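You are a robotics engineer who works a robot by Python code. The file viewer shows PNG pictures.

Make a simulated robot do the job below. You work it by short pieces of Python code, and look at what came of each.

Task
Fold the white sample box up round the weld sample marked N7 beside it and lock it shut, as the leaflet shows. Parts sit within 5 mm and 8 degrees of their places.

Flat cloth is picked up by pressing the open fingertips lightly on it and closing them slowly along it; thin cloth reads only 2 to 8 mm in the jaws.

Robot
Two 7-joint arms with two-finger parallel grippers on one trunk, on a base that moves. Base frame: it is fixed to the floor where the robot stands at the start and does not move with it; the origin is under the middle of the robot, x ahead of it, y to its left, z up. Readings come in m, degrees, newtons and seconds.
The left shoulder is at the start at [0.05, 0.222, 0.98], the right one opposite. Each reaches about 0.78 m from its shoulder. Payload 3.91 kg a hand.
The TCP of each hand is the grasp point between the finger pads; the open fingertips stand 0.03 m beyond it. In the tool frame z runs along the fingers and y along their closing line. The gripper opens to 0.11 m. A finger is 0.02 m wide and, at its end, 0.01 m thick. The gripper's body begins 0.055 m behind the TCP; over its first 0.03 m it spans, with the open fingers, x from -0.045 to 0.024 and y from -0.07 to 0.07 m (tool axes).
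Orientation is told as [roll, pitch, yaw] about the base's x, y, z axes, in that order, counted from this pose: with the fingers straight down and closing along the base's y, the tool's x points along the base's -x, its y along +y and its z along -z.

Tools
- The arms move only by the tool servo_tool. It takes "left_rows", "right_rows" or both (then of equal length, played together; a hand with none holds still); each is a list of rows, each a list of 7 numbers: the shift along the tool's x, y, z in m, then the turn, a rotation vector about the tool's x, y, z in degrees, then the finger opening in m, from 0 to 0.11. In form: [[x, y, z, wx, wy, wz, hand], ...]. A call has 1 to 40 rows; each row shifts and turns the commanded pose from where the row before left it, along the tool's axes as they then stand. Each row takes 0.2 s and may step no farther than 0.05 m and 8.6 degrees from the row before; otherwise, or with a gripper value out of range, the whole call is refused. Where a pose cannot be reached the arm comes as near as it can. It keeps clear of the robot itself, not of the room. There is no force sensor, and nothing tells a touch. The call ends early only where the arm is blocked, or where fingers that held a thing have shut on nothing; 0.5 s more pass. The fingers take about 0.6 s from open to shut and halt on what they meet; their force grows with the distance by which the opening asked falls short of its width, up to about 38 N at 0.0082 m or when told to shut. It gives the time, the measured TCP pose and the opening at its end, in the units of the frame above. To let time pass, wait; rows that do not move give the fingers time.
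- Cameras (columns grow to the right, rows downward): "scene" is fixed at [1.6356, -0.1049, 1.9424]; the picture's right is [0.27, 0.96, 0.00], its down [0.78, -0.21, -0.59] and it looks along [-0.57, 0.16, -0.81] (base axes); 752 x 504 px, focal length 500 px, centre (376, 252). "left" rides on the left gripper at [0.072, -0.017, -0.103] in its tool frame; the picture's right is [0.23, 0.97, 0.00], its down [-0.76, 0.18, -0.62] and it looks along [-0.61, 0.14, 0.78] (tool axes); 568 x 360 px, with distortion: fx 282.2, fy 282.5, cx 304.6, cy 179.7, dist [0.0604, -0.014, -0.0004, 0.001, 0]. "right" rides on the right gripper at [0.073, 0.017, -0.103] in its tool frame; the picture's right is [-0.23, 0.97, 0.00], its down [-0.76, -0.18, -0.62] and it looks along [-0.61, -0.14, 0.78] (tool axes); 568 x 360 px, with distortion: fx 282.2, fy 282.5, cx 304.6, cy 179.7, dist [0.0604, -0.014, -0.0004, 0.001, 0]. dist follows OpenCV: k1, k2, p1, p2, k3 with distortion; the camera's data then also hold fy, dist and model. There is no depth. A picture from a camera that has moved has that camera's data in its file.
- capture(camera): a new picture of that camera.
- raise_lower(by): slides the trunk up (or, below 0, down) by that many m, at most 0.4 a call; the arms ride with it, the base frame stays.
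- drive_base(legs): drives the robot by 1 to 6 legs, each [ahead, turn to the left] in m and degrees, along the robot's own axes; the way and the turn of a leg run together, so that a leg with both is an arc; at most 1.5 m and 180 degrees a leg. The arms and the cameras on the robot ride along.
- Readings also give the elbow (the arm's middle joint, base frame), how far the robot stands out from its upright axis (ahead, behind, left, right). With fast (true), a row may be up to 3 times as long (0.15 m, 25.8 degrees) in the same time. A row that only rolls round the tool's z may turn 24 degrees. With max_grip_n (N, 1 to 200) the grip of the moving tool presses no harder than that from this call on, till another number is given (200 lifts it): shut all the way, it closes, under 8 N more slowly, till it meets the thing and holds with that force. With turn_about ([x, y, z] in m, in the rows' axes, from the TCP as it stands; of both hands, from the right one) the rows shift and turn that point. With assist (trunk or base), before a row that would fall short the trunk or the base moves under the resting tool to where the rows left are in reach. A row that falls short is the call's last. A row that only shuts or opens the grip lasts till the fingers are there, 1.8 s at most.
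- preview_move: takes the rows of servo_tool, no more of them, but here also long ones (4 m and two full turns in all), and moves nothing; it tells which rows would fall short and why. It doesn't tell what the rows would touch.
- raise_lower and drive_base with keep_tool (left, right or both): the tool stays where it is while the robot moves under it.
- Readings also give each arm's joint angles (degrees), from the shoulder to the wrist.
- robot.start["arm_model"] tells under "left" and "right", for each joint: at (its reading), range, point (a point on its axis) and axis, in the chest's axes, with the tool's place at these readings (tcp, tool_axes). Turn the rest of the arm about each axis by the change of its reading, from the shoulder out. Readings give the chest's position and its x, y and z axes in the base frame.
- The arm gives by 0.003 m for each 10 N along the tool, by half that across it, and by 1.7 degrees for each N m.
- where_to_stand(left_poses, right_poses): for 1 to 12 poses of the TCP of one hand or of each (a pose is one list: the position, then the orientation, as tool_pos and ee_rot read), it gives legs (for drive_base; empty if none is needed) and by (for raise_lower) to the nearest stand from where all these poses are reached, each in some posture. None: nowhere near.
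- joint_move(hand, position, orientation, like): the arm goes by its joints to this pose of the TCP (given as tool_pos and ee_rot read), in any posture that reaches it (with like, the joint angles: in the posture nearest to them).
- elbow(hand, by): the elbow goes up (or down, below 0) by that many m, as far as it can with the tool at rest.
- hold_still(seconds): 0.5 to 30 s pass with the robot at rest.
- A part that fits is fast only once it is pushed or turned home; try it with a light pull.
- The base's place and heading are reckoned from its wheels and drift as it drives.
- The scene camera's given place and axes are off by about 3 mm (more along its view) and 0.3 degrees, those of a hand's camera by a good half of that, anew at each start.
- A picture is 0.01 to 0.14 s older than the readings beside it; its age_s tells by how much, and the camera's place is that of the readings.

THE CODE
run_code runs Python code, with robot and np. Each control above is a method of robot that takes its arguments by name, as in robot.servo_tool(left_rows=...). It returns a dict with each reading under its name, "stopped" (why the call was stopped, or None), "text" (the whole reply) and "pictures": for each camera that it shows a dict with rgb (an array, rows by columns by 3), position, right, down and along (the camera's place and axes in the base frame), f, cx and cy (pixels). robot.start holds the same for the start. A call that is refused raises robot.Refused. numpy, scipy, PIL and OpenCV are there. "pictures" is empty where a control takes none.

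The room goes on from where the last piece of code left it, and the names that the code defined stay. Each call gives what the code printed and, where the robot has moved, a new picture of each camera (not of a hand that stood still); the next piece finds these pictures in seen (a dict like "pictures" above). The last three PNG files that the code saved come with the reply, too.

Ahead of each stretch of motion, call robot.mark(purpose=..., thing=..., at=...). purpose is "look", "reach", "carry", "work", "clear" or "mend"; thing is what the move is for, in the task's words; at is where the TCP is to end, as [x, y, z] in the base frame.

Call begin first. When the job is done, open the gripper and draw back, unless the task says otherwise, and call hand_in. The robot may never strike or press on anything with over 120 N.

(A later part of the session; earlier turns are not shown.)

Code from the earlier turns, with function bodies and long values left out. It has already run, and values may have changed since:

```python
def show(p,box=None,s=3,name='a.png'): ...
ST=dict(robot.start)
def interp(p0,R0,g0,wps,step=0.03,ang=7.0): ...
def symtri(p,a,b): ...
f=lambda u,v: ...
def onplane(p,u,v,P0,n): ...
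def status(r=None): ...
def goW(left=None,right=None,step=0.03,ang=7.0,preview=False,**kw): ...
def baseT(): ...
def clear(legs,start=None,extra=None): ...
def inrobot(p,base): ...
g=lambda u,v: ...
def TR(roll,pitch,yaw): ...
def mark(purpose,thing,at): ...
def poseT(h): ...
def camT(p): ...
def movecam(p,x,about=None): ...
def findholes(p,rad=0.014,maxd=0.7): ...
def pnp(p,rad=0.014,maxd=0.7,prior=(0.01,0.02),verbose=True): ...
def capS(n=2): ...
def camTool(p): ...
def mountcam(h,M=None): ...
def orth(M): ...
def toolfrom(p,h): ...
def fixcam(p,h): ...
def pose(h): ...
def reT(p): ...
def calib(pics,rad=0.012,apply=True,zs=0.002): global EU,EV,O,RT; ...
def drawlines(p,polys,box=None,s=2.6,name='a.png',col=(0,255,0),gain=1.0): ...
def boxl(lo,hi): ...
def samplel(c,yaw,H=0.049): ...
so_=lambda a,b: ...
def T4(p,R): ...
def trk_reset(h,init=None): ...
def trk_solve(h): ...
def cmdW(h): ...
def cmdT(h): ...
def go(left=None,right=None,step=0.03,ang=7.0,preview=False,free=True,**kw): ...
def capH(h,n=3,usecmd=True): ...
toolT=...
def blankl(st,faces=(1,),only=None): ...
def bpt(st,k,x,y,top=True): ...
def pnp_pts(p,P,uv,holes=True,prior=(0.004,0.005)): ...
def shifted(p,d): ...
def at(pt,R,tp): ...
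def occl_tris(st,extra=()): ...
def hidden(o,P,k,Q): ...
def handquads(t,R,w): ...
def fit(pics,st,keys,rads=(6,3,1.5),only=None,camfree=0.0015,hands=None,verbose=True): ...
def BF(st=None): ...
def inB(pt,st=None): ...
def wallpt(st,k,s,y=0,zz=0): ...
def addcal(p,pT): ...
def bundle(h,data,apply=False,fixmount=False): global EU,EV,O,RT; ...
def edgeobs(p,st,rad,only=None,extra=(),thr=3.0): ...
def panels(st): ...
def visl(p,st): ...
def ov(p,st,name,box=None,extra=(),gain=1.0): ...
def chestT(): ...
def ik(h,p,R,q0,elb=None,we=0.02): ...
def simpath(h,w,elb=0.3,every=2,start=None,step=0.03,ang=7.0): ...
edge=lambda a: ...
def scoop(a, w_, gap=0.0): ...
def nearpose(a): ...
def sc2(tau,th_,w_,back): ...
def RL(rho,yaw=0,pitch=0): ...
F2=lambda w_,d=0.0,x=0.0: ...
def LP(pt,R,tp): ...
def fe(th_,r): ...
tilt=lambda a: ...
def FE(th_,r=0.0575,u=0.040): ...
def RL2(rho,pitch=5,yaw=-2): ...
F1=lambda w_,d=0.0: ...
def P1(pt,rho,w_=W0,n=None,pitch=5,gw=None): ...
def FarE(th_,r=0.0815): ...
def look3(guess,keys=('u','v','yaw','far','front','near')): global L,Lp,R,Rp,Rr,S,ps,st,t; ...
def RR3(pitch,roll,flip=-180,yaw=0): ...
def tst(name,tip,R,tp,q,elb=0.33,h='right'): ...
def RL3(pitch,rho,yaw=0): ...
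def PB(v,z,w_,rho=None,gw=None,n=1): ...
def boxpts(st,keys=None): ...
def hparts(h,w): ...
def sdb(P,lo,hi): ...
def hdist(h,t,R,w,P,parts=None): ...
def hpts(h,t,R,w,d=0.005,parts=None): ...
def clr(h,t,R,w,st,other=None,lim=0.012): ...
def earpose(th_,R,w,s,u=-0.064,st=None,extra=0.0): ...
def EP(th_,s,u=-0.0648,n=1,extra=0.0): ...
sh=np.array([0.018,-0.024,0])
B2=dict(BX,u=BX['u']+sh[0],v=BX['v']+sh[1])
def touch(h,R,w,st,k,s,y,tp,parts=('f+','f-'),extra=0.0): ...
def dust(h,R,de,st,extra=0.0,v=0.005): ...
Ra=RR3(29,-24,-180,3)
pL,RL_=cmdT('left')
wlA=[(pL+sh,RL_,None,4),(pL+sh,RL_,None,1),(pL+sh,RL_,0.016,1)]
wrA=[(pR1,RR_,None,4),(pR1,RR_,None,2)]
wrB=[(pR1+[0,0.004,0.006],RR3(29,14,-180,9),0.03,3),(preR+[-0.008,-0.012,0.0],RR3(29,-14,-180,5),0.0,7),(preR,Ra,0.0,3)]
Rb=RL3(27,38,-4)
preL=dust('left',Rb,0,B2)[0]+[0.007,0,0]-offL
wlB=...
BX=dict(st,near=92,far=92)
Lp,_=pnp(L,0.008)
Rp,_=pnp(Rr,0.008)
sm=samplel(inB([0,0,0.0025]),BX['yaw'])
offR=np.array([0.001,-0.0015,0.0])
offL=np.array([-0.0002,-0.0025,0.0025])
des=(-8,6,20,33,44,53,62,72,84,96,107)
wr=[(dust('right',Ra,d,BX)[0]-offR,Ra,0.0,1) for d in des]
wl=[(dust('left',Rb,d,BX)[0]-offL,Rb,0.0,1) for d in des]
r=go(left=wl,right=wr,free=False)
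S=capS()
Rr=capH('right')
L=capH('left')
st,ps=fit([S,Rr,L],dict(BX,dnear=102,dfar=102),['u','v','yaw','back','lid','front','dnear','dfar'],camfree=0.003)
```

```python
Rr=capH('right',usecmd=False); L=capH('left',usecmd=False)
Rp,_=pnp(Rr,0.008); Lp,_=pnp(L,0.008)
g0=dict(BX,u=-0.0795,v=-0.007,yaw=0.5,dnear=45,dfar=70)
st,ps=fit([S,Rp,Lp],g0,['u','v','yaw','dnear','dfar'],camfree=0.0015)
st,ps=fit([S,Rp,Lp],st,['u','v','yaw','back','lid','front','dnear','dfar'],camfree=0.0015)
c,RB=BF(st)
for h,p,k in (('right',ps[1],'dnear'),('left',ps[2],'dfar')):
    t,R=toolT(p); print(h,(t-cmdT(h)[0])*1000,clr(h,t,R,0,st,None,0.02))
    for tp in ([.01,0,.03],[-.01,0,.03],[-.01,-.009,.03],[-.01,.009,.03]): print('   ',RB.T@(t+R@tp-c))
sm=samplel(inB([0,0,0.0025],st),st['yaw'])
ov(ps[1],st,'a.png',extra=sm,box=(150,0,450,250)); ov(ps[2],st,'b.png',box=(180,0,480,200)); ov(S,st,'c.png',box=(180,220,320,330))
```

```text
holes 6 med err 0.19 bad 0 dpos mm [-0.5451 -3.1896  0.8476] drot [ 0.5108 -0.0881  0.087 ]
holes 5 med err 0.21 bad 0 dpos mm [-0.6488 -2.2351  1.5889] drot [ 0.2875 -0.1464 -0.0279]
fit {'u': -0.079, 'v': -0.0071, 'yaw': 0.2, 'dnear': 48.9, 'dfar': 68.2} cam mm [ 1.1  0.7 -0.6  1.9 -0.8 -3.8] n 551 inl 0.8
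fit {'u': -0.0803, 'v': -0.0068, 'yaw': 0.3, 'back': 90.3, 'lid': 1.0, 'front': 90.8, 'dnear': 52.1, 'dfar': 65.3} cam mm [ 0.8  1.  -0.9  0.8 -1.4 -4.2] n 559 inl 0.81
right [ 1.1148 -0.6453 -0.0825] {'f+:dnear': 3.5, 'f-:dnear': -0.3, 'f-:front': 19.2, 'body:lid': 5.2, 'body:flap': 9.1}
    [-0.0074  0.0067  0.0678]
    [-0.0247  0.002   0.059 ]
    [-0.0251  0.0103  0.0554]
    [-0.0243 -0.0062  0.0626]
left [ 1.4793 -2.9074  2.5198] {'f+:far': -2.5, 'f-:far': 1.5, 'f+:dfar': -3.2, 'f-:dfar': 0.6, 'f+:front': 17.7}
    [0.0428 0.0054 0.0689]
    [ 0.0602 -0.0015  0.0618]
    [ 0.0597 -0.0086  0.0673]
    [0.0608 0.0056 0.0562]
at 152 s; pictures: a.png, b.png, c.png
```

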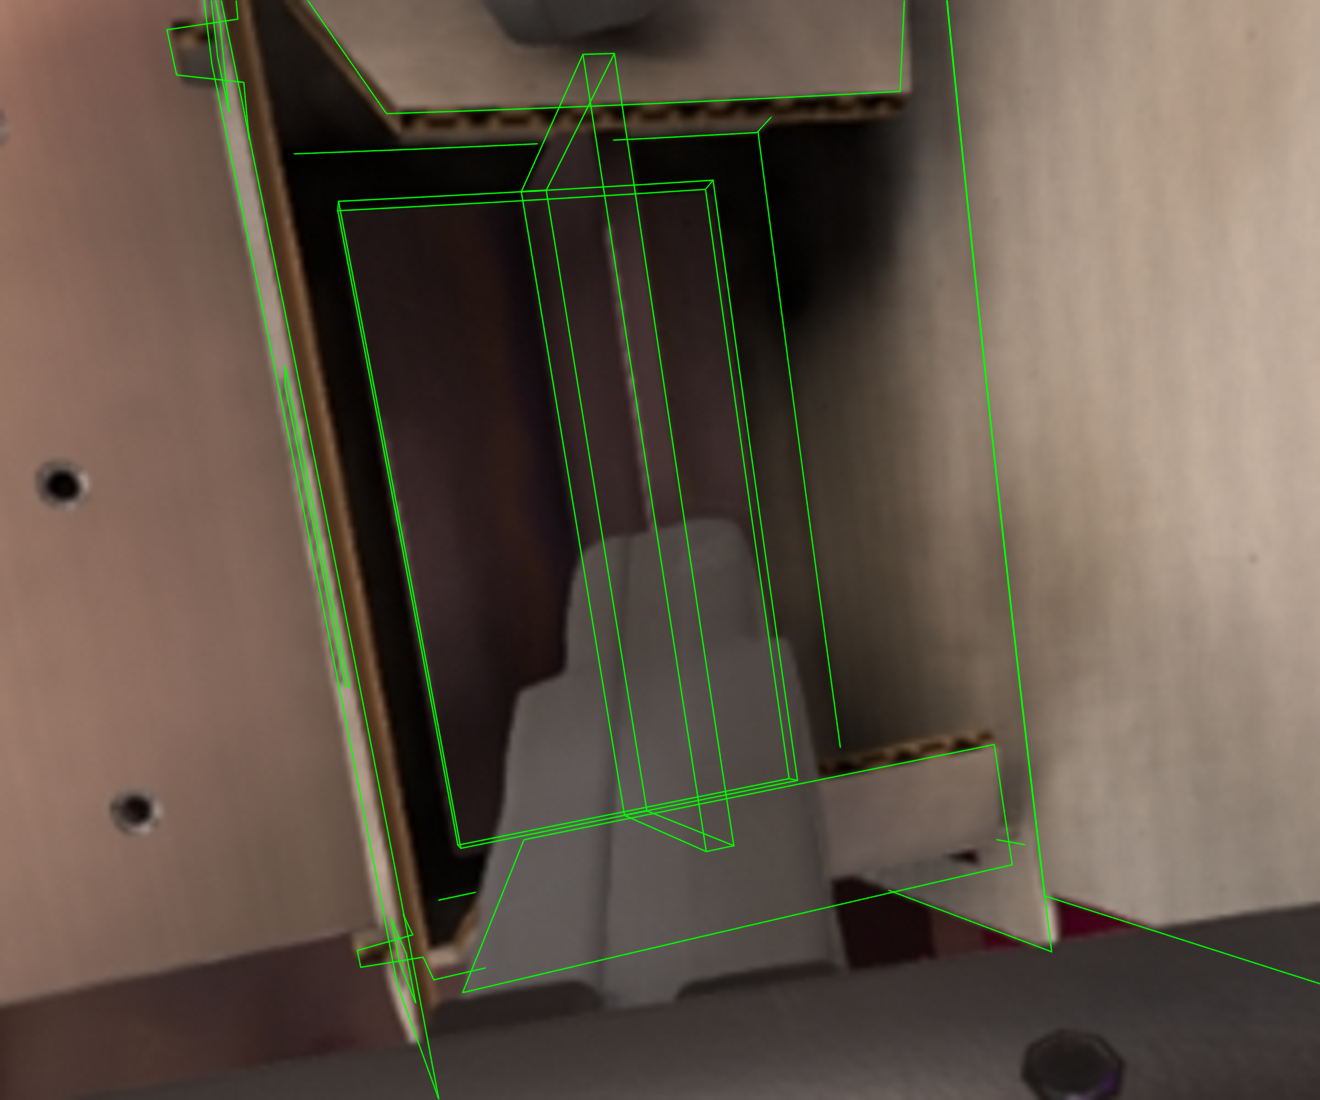

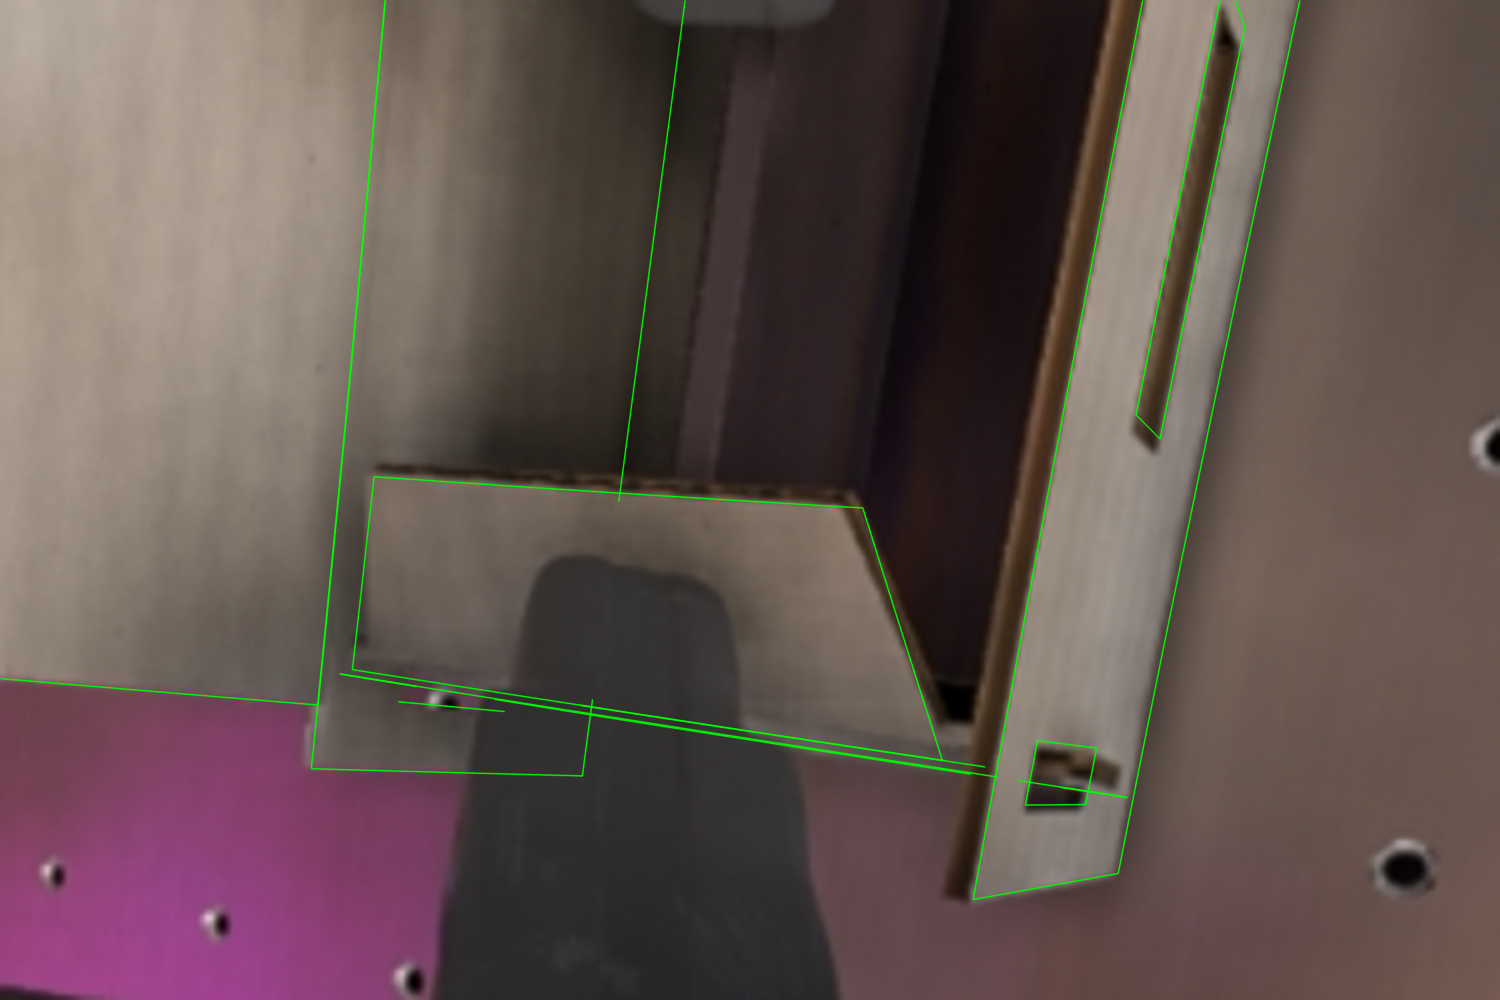

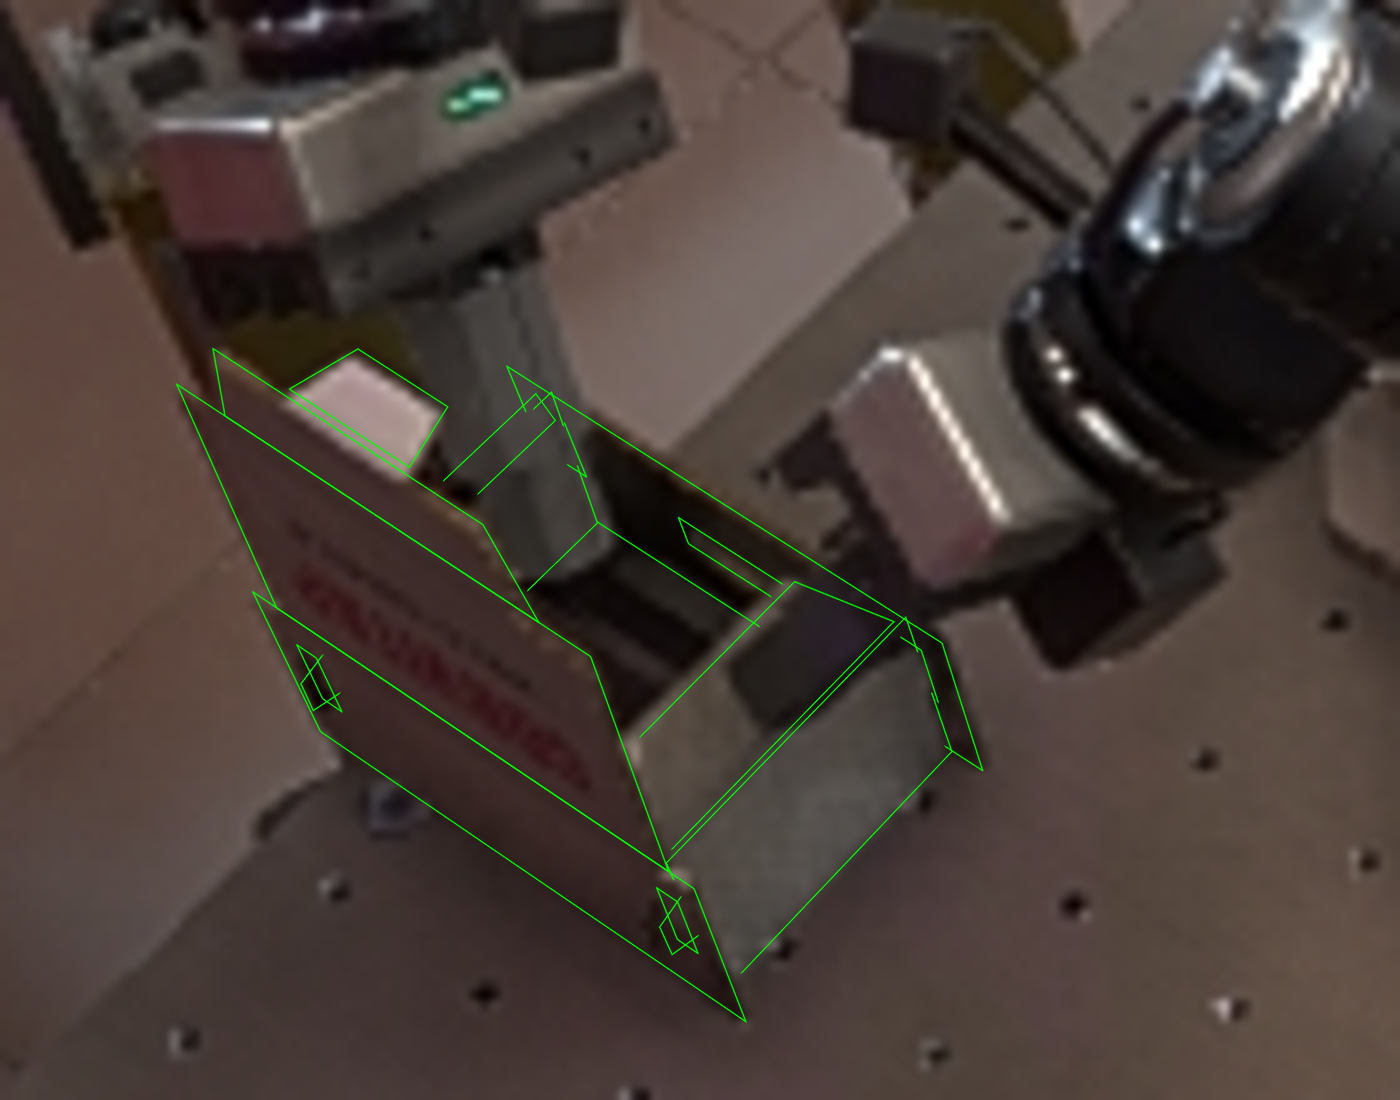

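```python
BX=dict(st,u=-0.0798); offR=np.array([0.0008,-0.001,0.0]); 
CR=[-0.01,-0.009,0.03]; CL=[-0.01,0.009,0.03]
def dust2(h,de,s=0.0168,v=0.009,extra=0.0,n=1):
    k='dnear' if h=='right' else 'dfar'; s2=dict(BX,dnear=de,dfar=de); R=Ra if h=='right' else Rb
    t=touch(h,R,0.0,s2,k,s,-v if h=='right' else v,CR if h=='right' else CL,extra=extra)[0]
    return (t-(offR if h=='right' else offL),R,0.0,n)
PR=lambda pt,n=1:(at(inB(pt),Ra,CR)-offR,Ra,0.0,n)
wr=[PR([-0.030,0.012,0.072],2),PR([-0.040,0.012,0.087],2),PR([-0.052,0.010,0.087],1),PR([-0.056,0.009,0.083],1)]+[dust2('right',d,0.018 if d<50 else 0.0168) for d in (25,38,50,62,74,86,97,107)]
c,RB=BF()
for w in wr: print((RB.T@(w[0]+offR+Ra@CR-c)).round(4))
mark('mend','near dust flap of the sample box',wr[-1][0])
r=go(right=wr,free=False)
S=capS(); Rr=capH('right',usecmd=False); L=capH('left',usecmd=False); Rp,_=pnp(Rr,0.008); Lp,_=pnp(L,0.008)
st,ps=fit([S,Rp,Lp],dict(BX,dnear=102),['u','v','yaw','dnear','dfar'],camfree=0.0015)
t,R=toolT(ps[1]); print((t-cmdT('right')[0])*1000, RB.T@(t+R@CR-c))
ov(ps[1],st,'a.png',box=(150,0,450,250)); show(Rr,(150,0,450,250),4.5,'b.png'); ov(S,st,'c.png',box=(180,220,320,330))
```

```text
[-0.03   0.012  0.072]
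[-0.04   0.012  0.087]
[-0.052  0.01   0.087]
[-0.056  0.009  0.083]
[-0.0548  0.009   0.0788]
[-0.0494  0.009   0.0766]
[-0.0465  0.009   0.0729]
[-0.0435  0.009   0.069 ]
[-0.0419  0.009   0.0655]
[-0.0412  0.009   0.0619]
[-0.0412  0.009   0.0584]
[-0.0417  0.009   0.0557]
right dev mm [1.4 0.2 1.7] deg [-0.  -0.4 -0.1] right cmd [-0.1284  0.0071  0.0878] [  27.    26.3 -164.3] w 0.0002 q [85.2, 33.2, -99.5, 132.7, -136.2, 97.2, 67.8] elb [-0.31 -0.21  0.28]
t 155.0 rows 14 chest 1.1809
holes 4 med err 0.09 bad 0 dpos mm [ 1.3093 -3.4292  1.1294] drot [0.4131 0.1497 0.0295]
holes 5 med err 0.15 bad 1 dpos mm [-0.4953 -1.8641  2.1987] drot [ 0.1842 -0.079  -0.1199]
fit {'u': -0.08, 'v': -0.0069, 'yaw': 0.2, 'dnear': 85.7, 'dfar': 74.6} cam mm [-0.1 -0.2 -0.7  1.3 -2.1 -4.9] n 592 inl 0.79
[ 2.3557 -2.616   1.9046] [-0.0401  0.0076  0.0576]
at 155 s; pictures: scene, right, a.png, b.png, c.png
```

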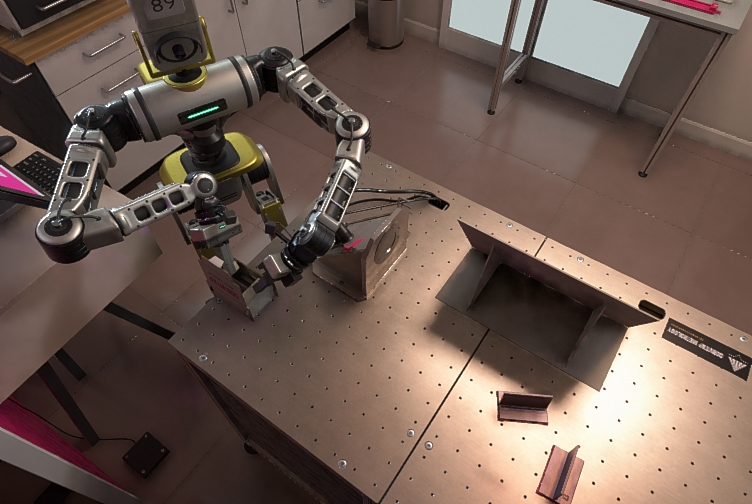

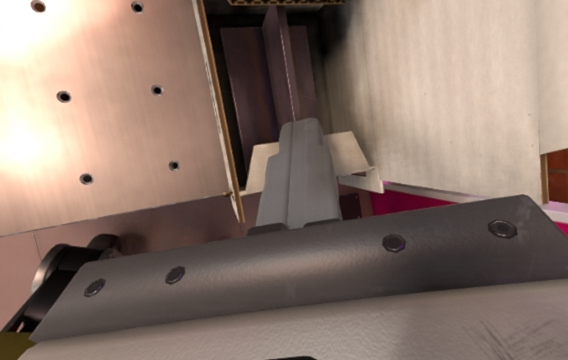

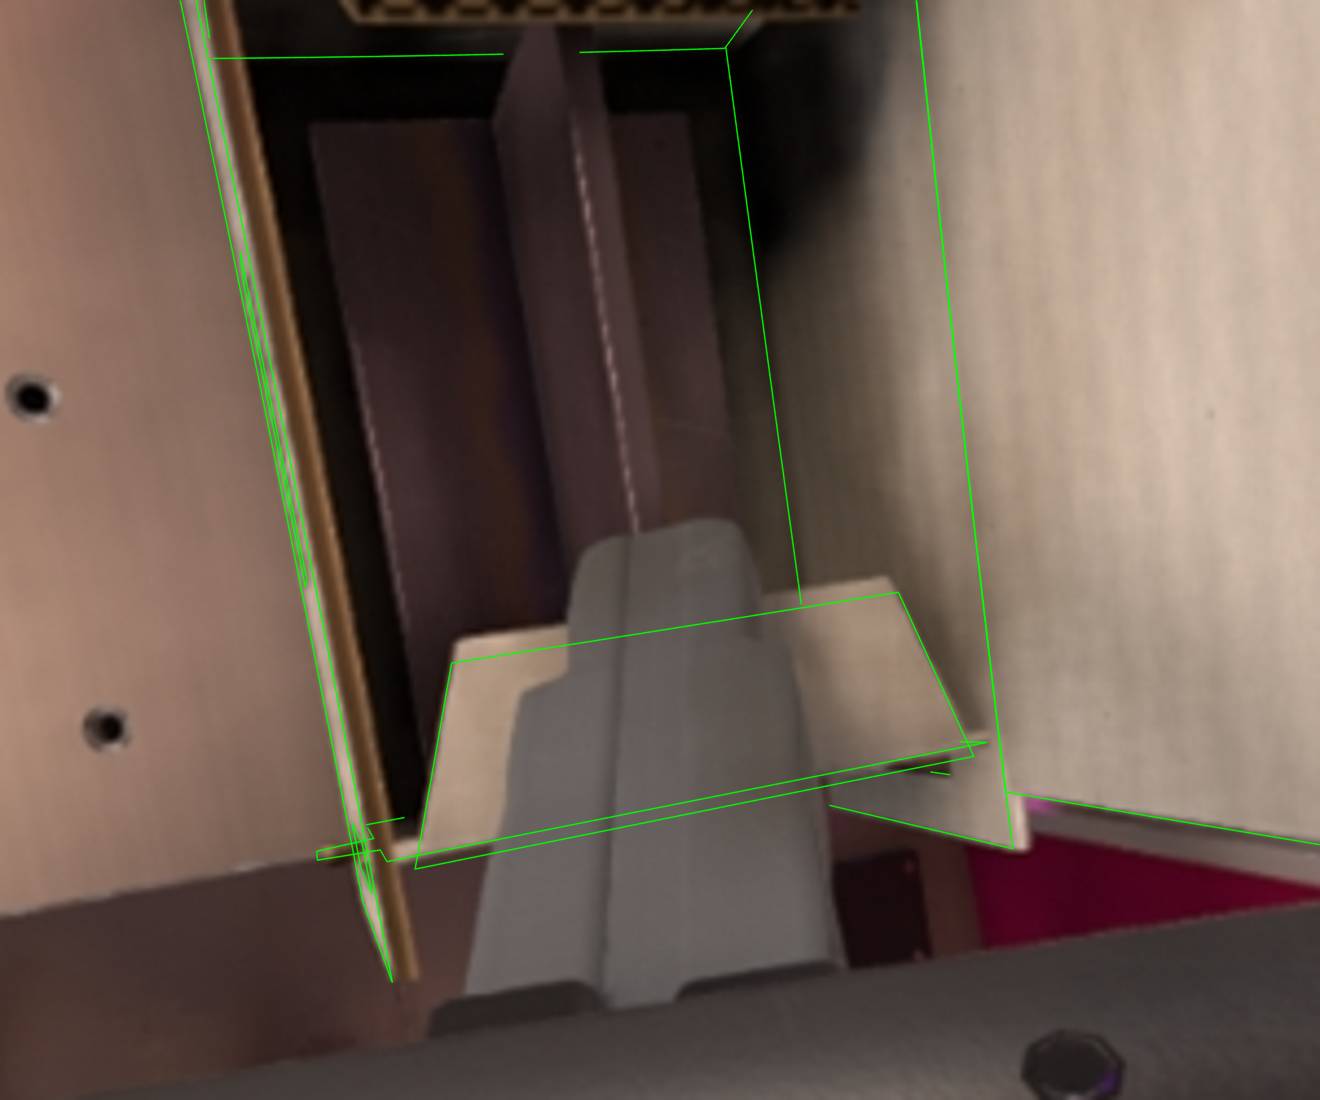

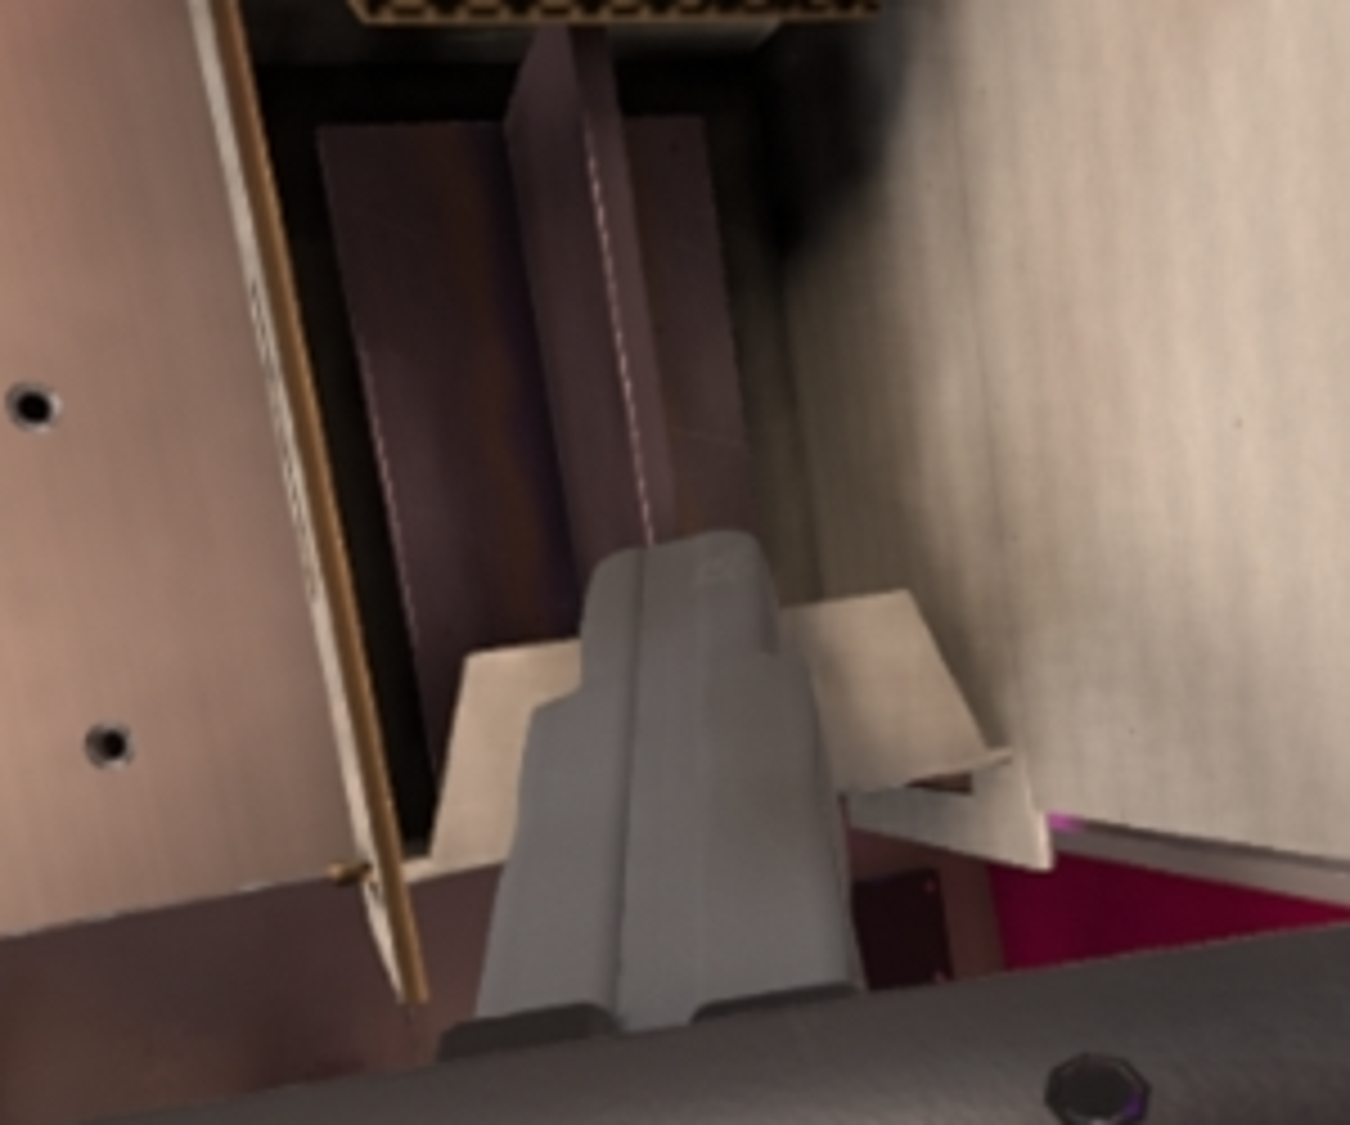

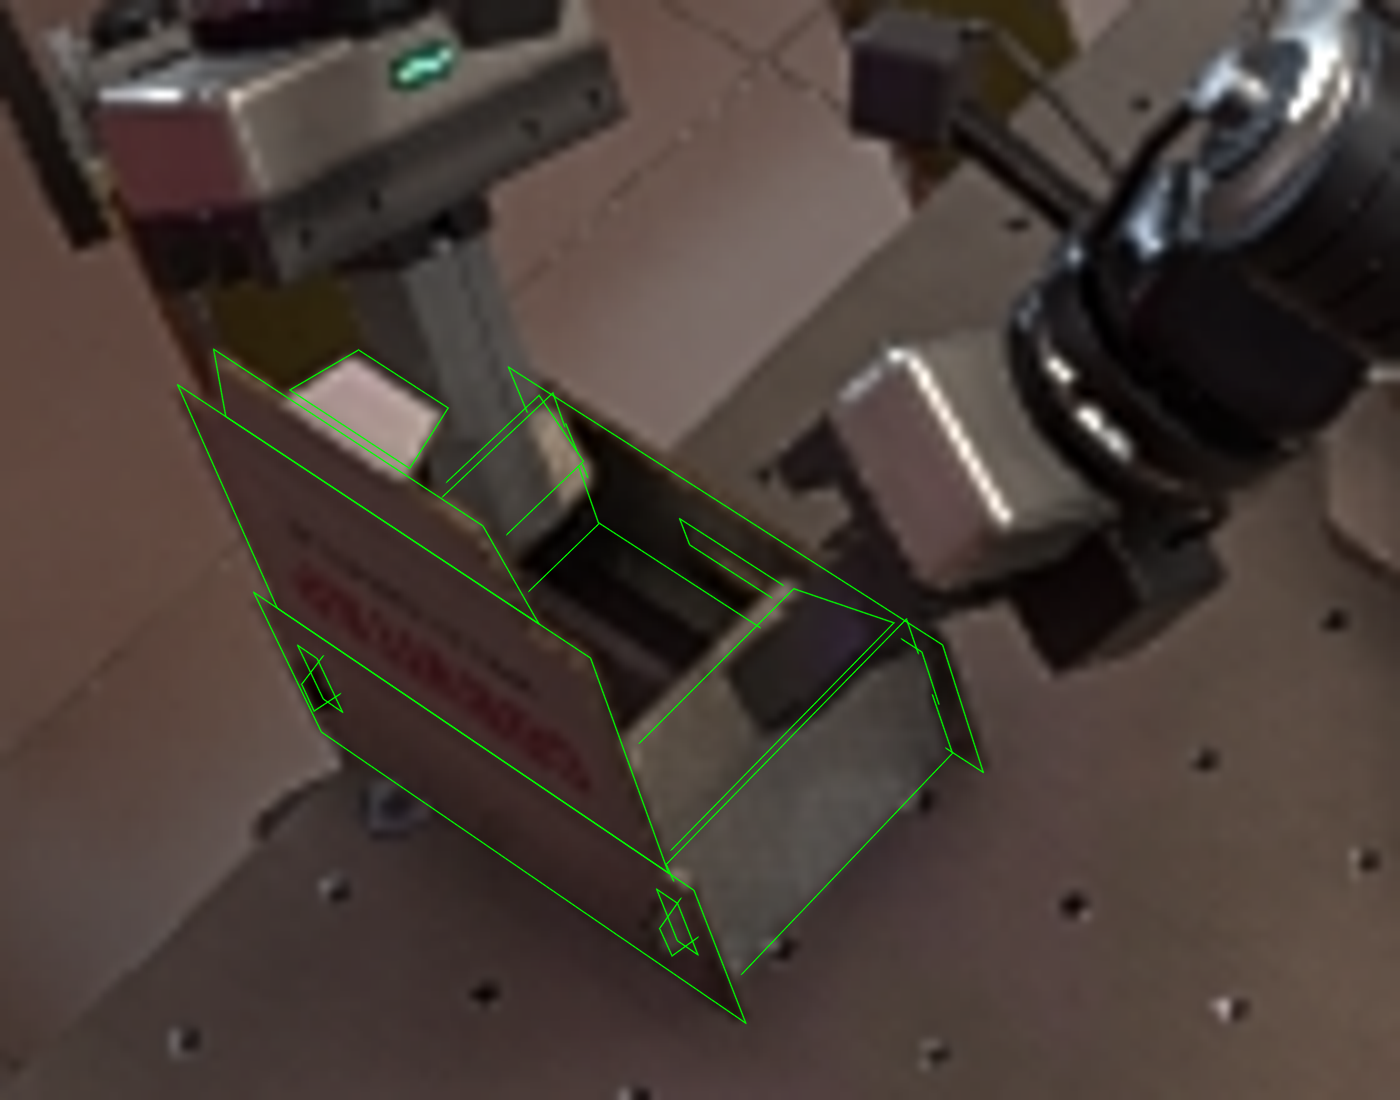

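```python
offL=np.array([0.0005,-0.0025,0.0025])
PL=lambda pt,n=1:(at(inB(pt),Rb,CL)-offL,Rb,0.0,n)
pR,_=cmdT('right'); pL,_=cmdT('left')
wr=[(pR+np.array([-0.0012,0,-0.004]),Ra,0.0,2)]
wl=[PL([0.061,0.006,0.058],1),PL([0.061,0.007,0.068],1),PL([0.060,0.008,0.078],1),PL([0.055,0.009,0.080],1)]+[dust2('left',d,0.018 if d<50 else 0.0168,extra=e) for d,e in ((32,0),(47,0.001),(62,0.0015),(76,0.002),(88,0.002),(98,0.0025),(107,0.003))]
print(clr('right',wr[-1][0]+offR,Ra,0,dict(BX,dnear=107,dfar=107),('left',wl[-1][0]+offL,Rb,0),0.016))
for w in wl: print((RB.T@(w[0]+offL+Rb@CL-c)).round(4))
mark('mend','far dust flap of the sample box',wl[-1][0])
r=go(left=wl,right=wr,free=False)
S=capS(); Rr=capH('right',usecmd=False); L=capH('left',usecmd=False); Rp,_=pnp(Rr,0.008); Lp,_=pnp(L,0.008)
st,ps=fit([S,Rp,Lp],dict(BX,dnear=107,dfar=105),['u','v','yaw'],camfree=0.0015)
c,RB=BF(st)
for h,p,C in (('right',Rp,CR),('left',Lp,CL)):
    t,R=toolT(p); print((t-cmdT(h)[0])*1000, RB.T@(t+R@C-c))
sm=samplel(inB([0,0,0.0025],st),st['yaw'])
ov(ps[1],st,'a.png',box=(150,0,450,250),extra=sm); ov(ps[2],st,'b.png',box=(180,0,480,220),extra=sm); ov(S,st,'c.png',box=(180,220,320,330))
```

```text
{'f+:near': 9.3, 'f-:near': 5.3, 'f+:dnear': -0.3, 'f-:dnear': -2.2, 'body:lid': 11.4, 'body:flap': 14.4, 'other': 21.0}
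[0.061 0.006 0.058]
[0.061 0.007 0.068]
[0.06  0.008 0.078]
[0.055 0.009 0.08 ]
[0.0526 0.009  0.0783]
[0.0459 0.009  0.0739]
[0.0431 0.009  0.0682]
[0.0414 0.009  0.0632]
[0.0411 0.009  0.0595]
[0.0417 0.009  0.0559]
[0.0427 0.009  0.0529]
left dev mm [-3.3  0.2  3. ] deg [-0.3  0.4 -0.2] left cmd [-0.0321  0.0167  0.0806] [-41.2  21.  -21.4] w 0.0 q [83.9, 16.6, -96.9, 70.7, -48.7, 58.9, -132.1] elb [-0.02  0.39  0.27]
right dev mm [2.5 0.1 2.8] deg [-0.1 -0.6 -0.1] right cmd [-0.1296  0.0071  0.0838] [  27.    26.3 -164.3] w 0.0002 q [84.8, 33.2, -100.0, 132.6, -136.9, 97.0, 68.0] elb [-0.31 -0.21  0.27]
t 157.6 rows 11 chest 1.1809
holes 4 med err 0.09 bad 0 dpos mm [-0.1125 -5.3739 -0.1246] drot [ 1.0572  0.0509 -0.0124]
holes 3 med err 0.11 bad 0 dpos mm [-5.4971 -1.3876  3.0023] drot [-0.0703 -1.7358 -0.1704]
fit {'u': -0.0807, 'v': -0.0065, 'yaw': 0.4} cam mm [ 0.1  0.5 -1.4  3.4 -2.3 -6.5] n 544 inl 0.76
[ 2.2771 -3.035   2.044 ] [-0.0403  0.0073  0.0537]
[-5.7388 -1.3885  6.4361] [0.038  0.0096 0.0568]
at 158 s; pictures: scene, right, left, a.png, b.png, c.png
```

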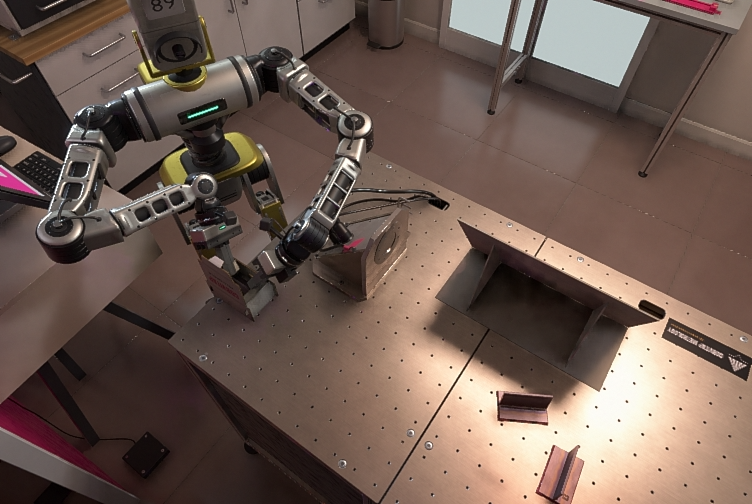

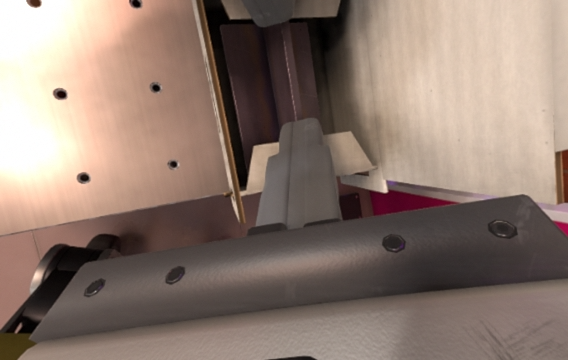

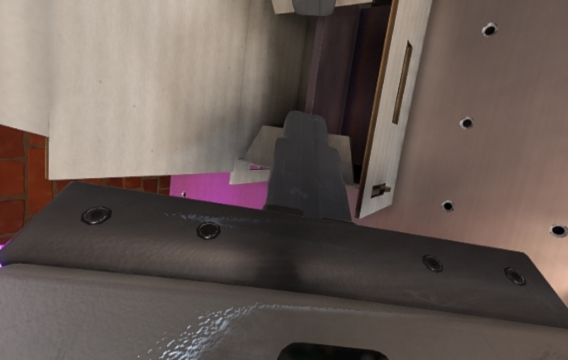

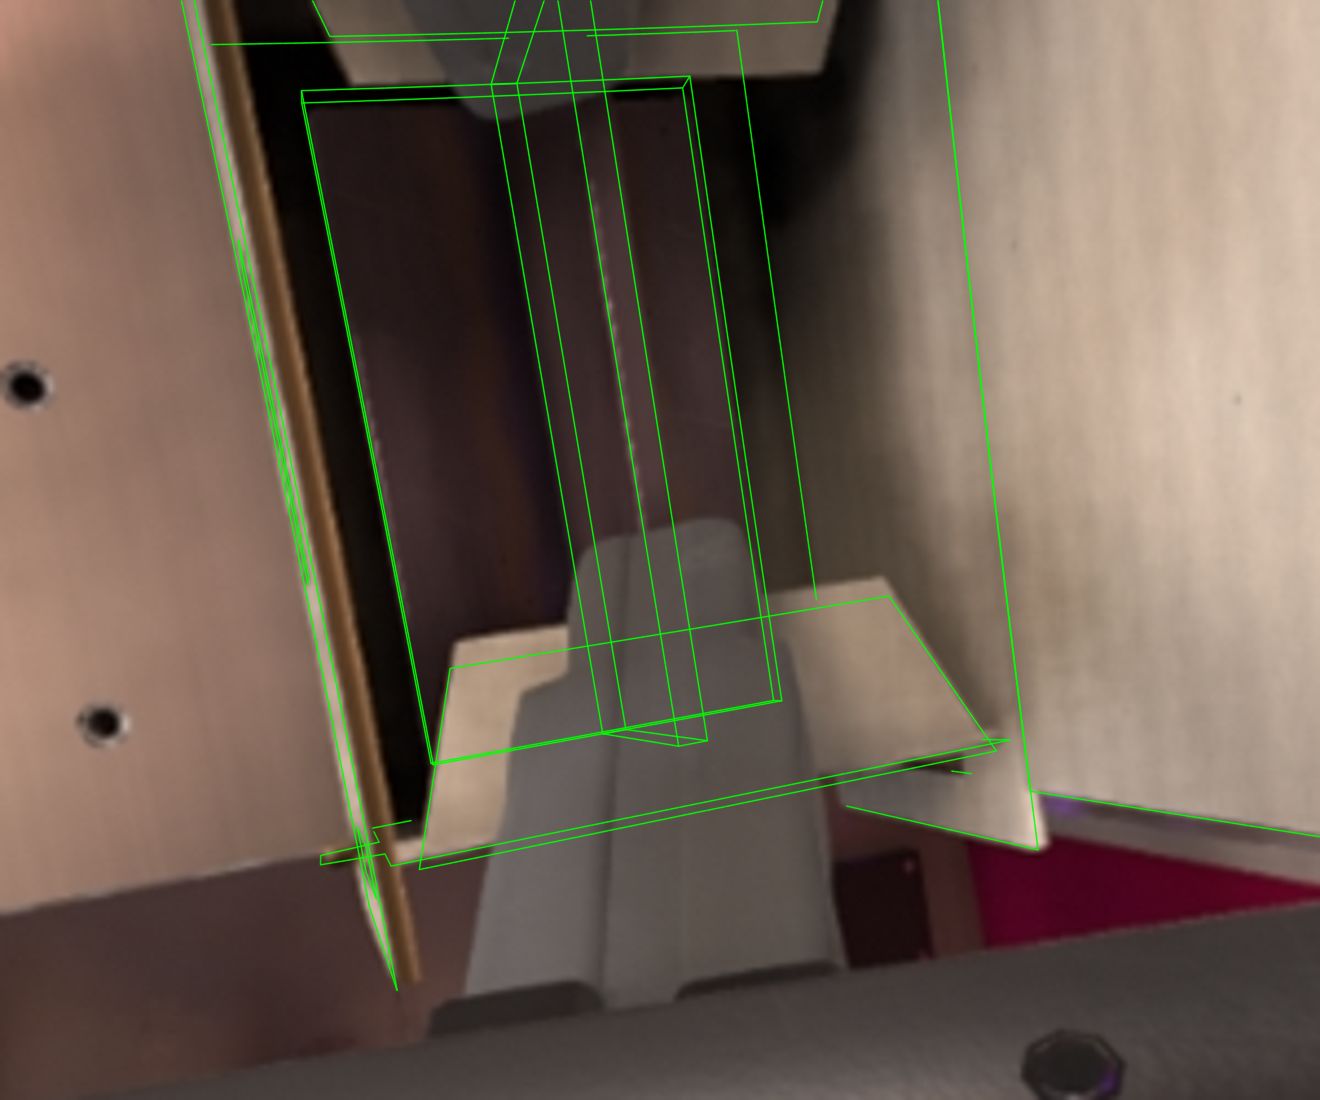

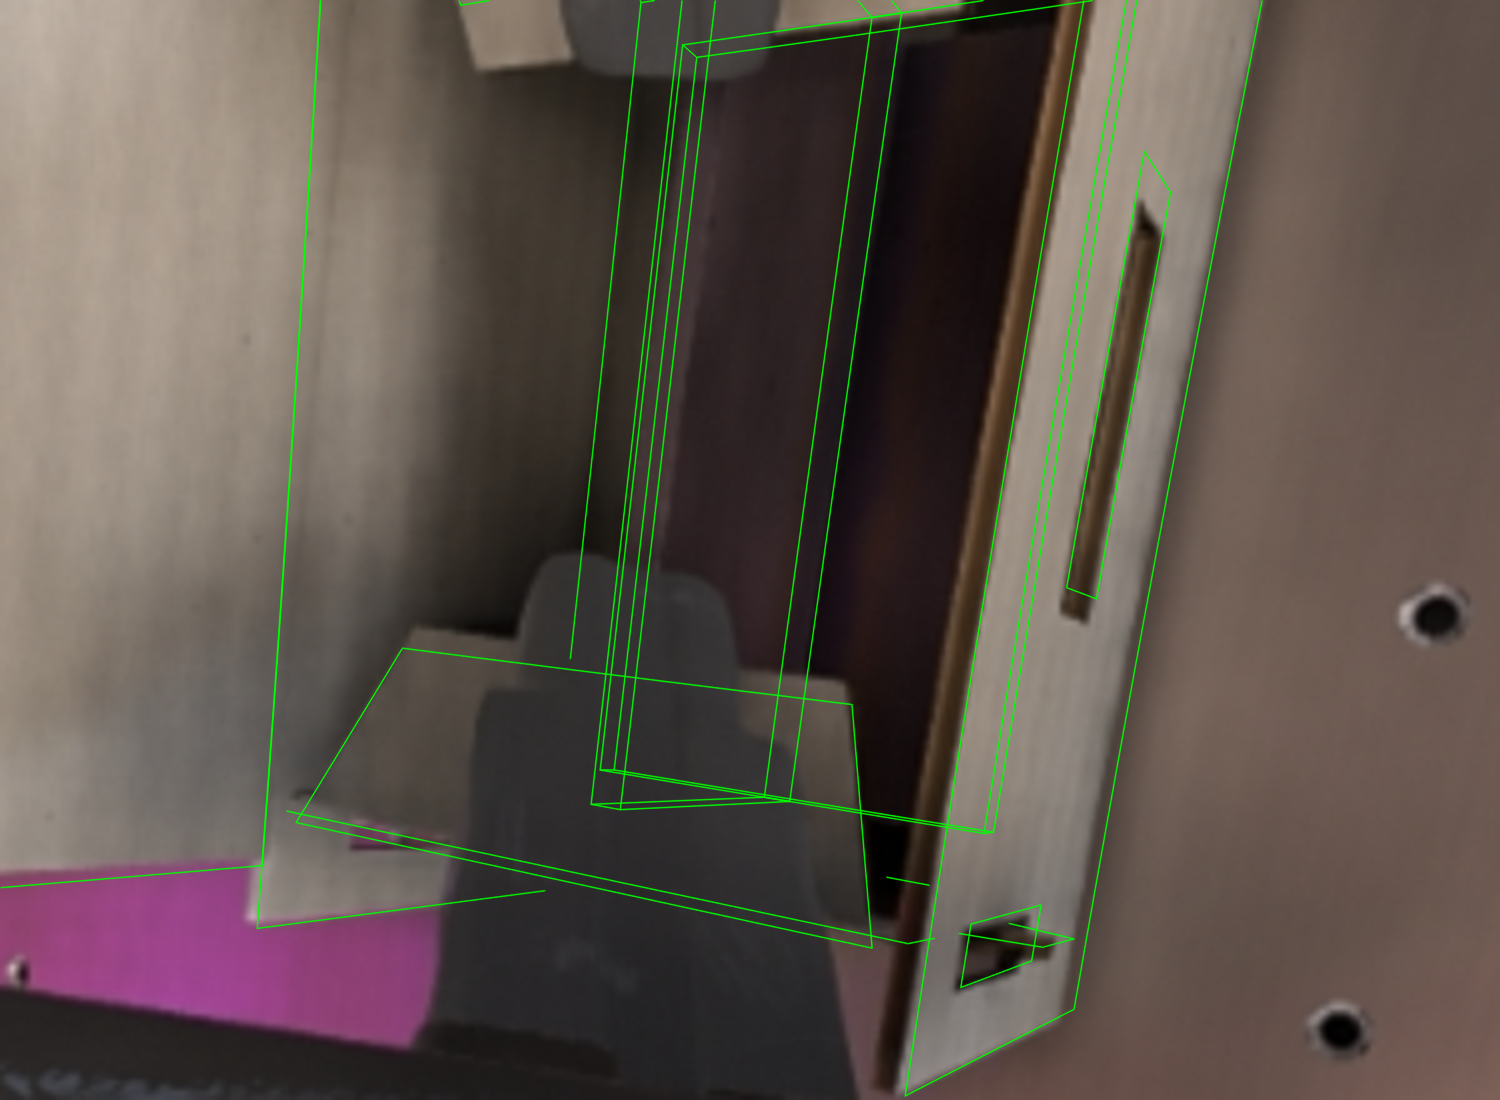

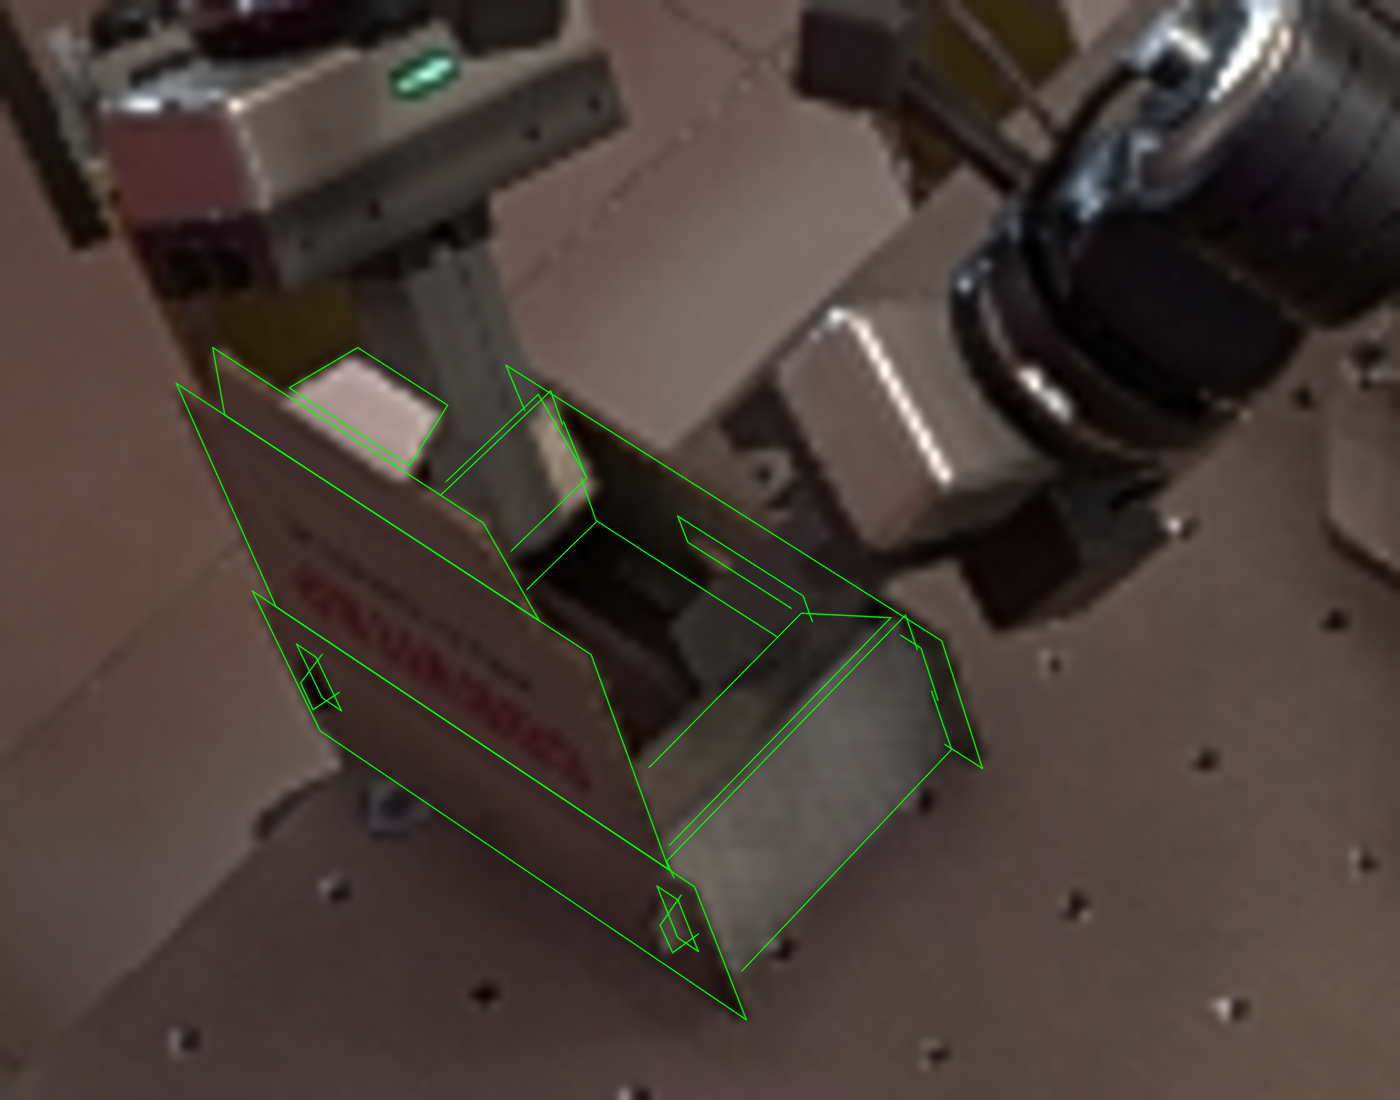

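```python
BX=dict(st,u=-0.0802,dnear=52,dfar=52,front=90,back=90.2,lid=0.5)
offR=np.array([0.001,-0.0015,0.0008]); offL=np.array([0,-0.0025,0.002])
Rd=RR3(0,26,-180,BX['yaw']); Wd=0.058; AT=[0,-Wd/2,0.03]; BT=[0,Wd/2,0.03]
def lidp(la,s,extra=0.0,n=1,u=0.0):
    s2=dict(BX,lid=la); t=touch('right',Rd,Wd,s2,'lid',s,u,AT,parts=('f-',),extra=extra)[0]; return (t-offR,Rd,Wd,n)
pR,_=cmdT('right'); pL,_=cmdT('left')
pre=lidp(0.5,0.074)[0]+np.array([0,-0.007,0])
wr=[(pR+[0.0005,0,0.010],Ra,0.0,1),(pR+[-0.003,0,0.020],Ra,0.0,1),(pR+[-0.012,0,0.032],Ra,0.0,1),(inB([-0.092,0.005,0.135]),RR3(26,-14,-180,2),0.0,2),(inB([-0.104,-0.04,0.145]),RR3(21,0,-180,1),0.0,2),(inB([-0.088,-0.083,0.15]),RR3(14,13),0.0,2),(inB([-0.045,-0.102,0.152]),RR3(6,23),Wd,2),(pre,Rd,Wd,3)]
Rf=RL3(0,37,BX['yaw']); wait=at(inB([0,0.103,0.085]),Rf,[0,0,0.03])-offL
wl=[(pL+[-0.0005,0,0.010],Rb,0.0,1),(pL+[0.003,0,0.020],Rb,0.0,1),(pL+[0.008,0.006,0.032],Rb,0.0,1),(inB([0.04,0.065,0.12]),RL3(18,38,-3),0.0,3),(wait,Rf,0.0,6),(wait,Rf,0.0,2)]
for (a,Ra_,ga),(b,Rb_,gb) in zip(interp(pR,Ra,0,wr),interp(pL,Rb,0,wl)):
    print(clr('right',a+offR,Ra_,ga,BX,('left',b+offL,Rb_,gb),0.014),clr('left',b+offL,Rb_,gb,BX,None,0.012))
go(left=wl,right=wr,preview=True)
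c,RB=BF()
for la in (0,15,30,45,60,75,90):
    s=np.interp(la,[0,45,60,75,90],[0.074,0.061,0.055,0.051,0.0505]); w=lidp(la,s); s2=dict(BX,lid=la)
    print(la,(RB.T@(w[0]+offR+Rd@AT-c)).round(4),(RB.T@(w[0]+offR+Rd@BT-c)).round(4),clr('right',w[0]+offR,Rd,Wd,dict(s2,dnear=90,dfar=90),('left',wait+offL,Rf,0),0.01),clr('left',wait+offL,Rf,0,s2,None,0.03))
```

```text
{'f-:near': 13.6, 'f+:dnear': -4.8, 'f-:dnear': -5.2, 'other': 20.0} {'f+:dfar': -5.1, 'f-:dfar': -4.3}
{'f+:dnear': 3.2, 'f-:dnear': 0.0, 'other': 26.0} {'f+:dfar': -0.4, 'f-:dfar': 4.4}
{'other': 41.0} {}
{'other': 56.0} {}
{'other': 80.0} {}
{'other': 104.0} {}
{'other': 115.0} {}
{'other': 121.0} {}
{'other': 131.0} {}
{'f-:lid': 5.0, 'f-:flap': 9.1, 'other': 137.0} {}
{'f-:lid': 12.9, 'other': 152.0} {}
{'f-:lid': 10.7, 'f-:flap': 13.5, 'other': 157.0} {}
{'f-:lid': 8.5, 'f-:flap': 11.7, 'other': 155.0} {}
{'f-:lid': 6.3, 'f-:flap': 9.9, 'other': 153.0} {}
14 every row is in reach
0 [ 0.     -0.0516  0.1378] [ 0.     -0.1038  0.1124] {'f-:lid': 0.1, 'f-:flap': 2.9, 'other': 147.0} {}
15 [ 0.     -0.0323  0.1333] [ 0.     -0.0844  0.1078] {'f-:lid': 0.1, 'f-:flap': 7.9, 'other': 127.0} {}
30 [-0.     -0.0149  0.1235] [ 0.     -0.0671  0.098 ] {'f-:lid': 0.1, 'other': 107.0} {}
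45 [ 0.     -0.0021  0.1099] [ 0.     -0.0542  0.0845] {'f-:lid': 0.1, 'other': 91.0} {}
60 [-0.      0.0045  0.0928] [ 0.     -0.0476  0.0673] {'f+:back': 5.2, 'f+:lid': 5.0, 'f-:lid': 0.0, 'other': 82.0} {}
75 [-0.      0.0067  0.0779] [ 0.     -0.0454  0.0525] {'f+:back': 1.5, 'f+:lid': 7.0, 'f-:lid': 0.1, 'other': 80.0} {'f-:flap': 22.0, 'f+:tongue': 24.8, 'f-:tongue': 19.1}
90 [-0.      0.0082  0.0651] [ 0.     -0.0439  0.0397] {'f+:back': 0.5, 'f-:lid': 0.1, 'other': 81.0} {}
at 158 s; pictures: scene
```

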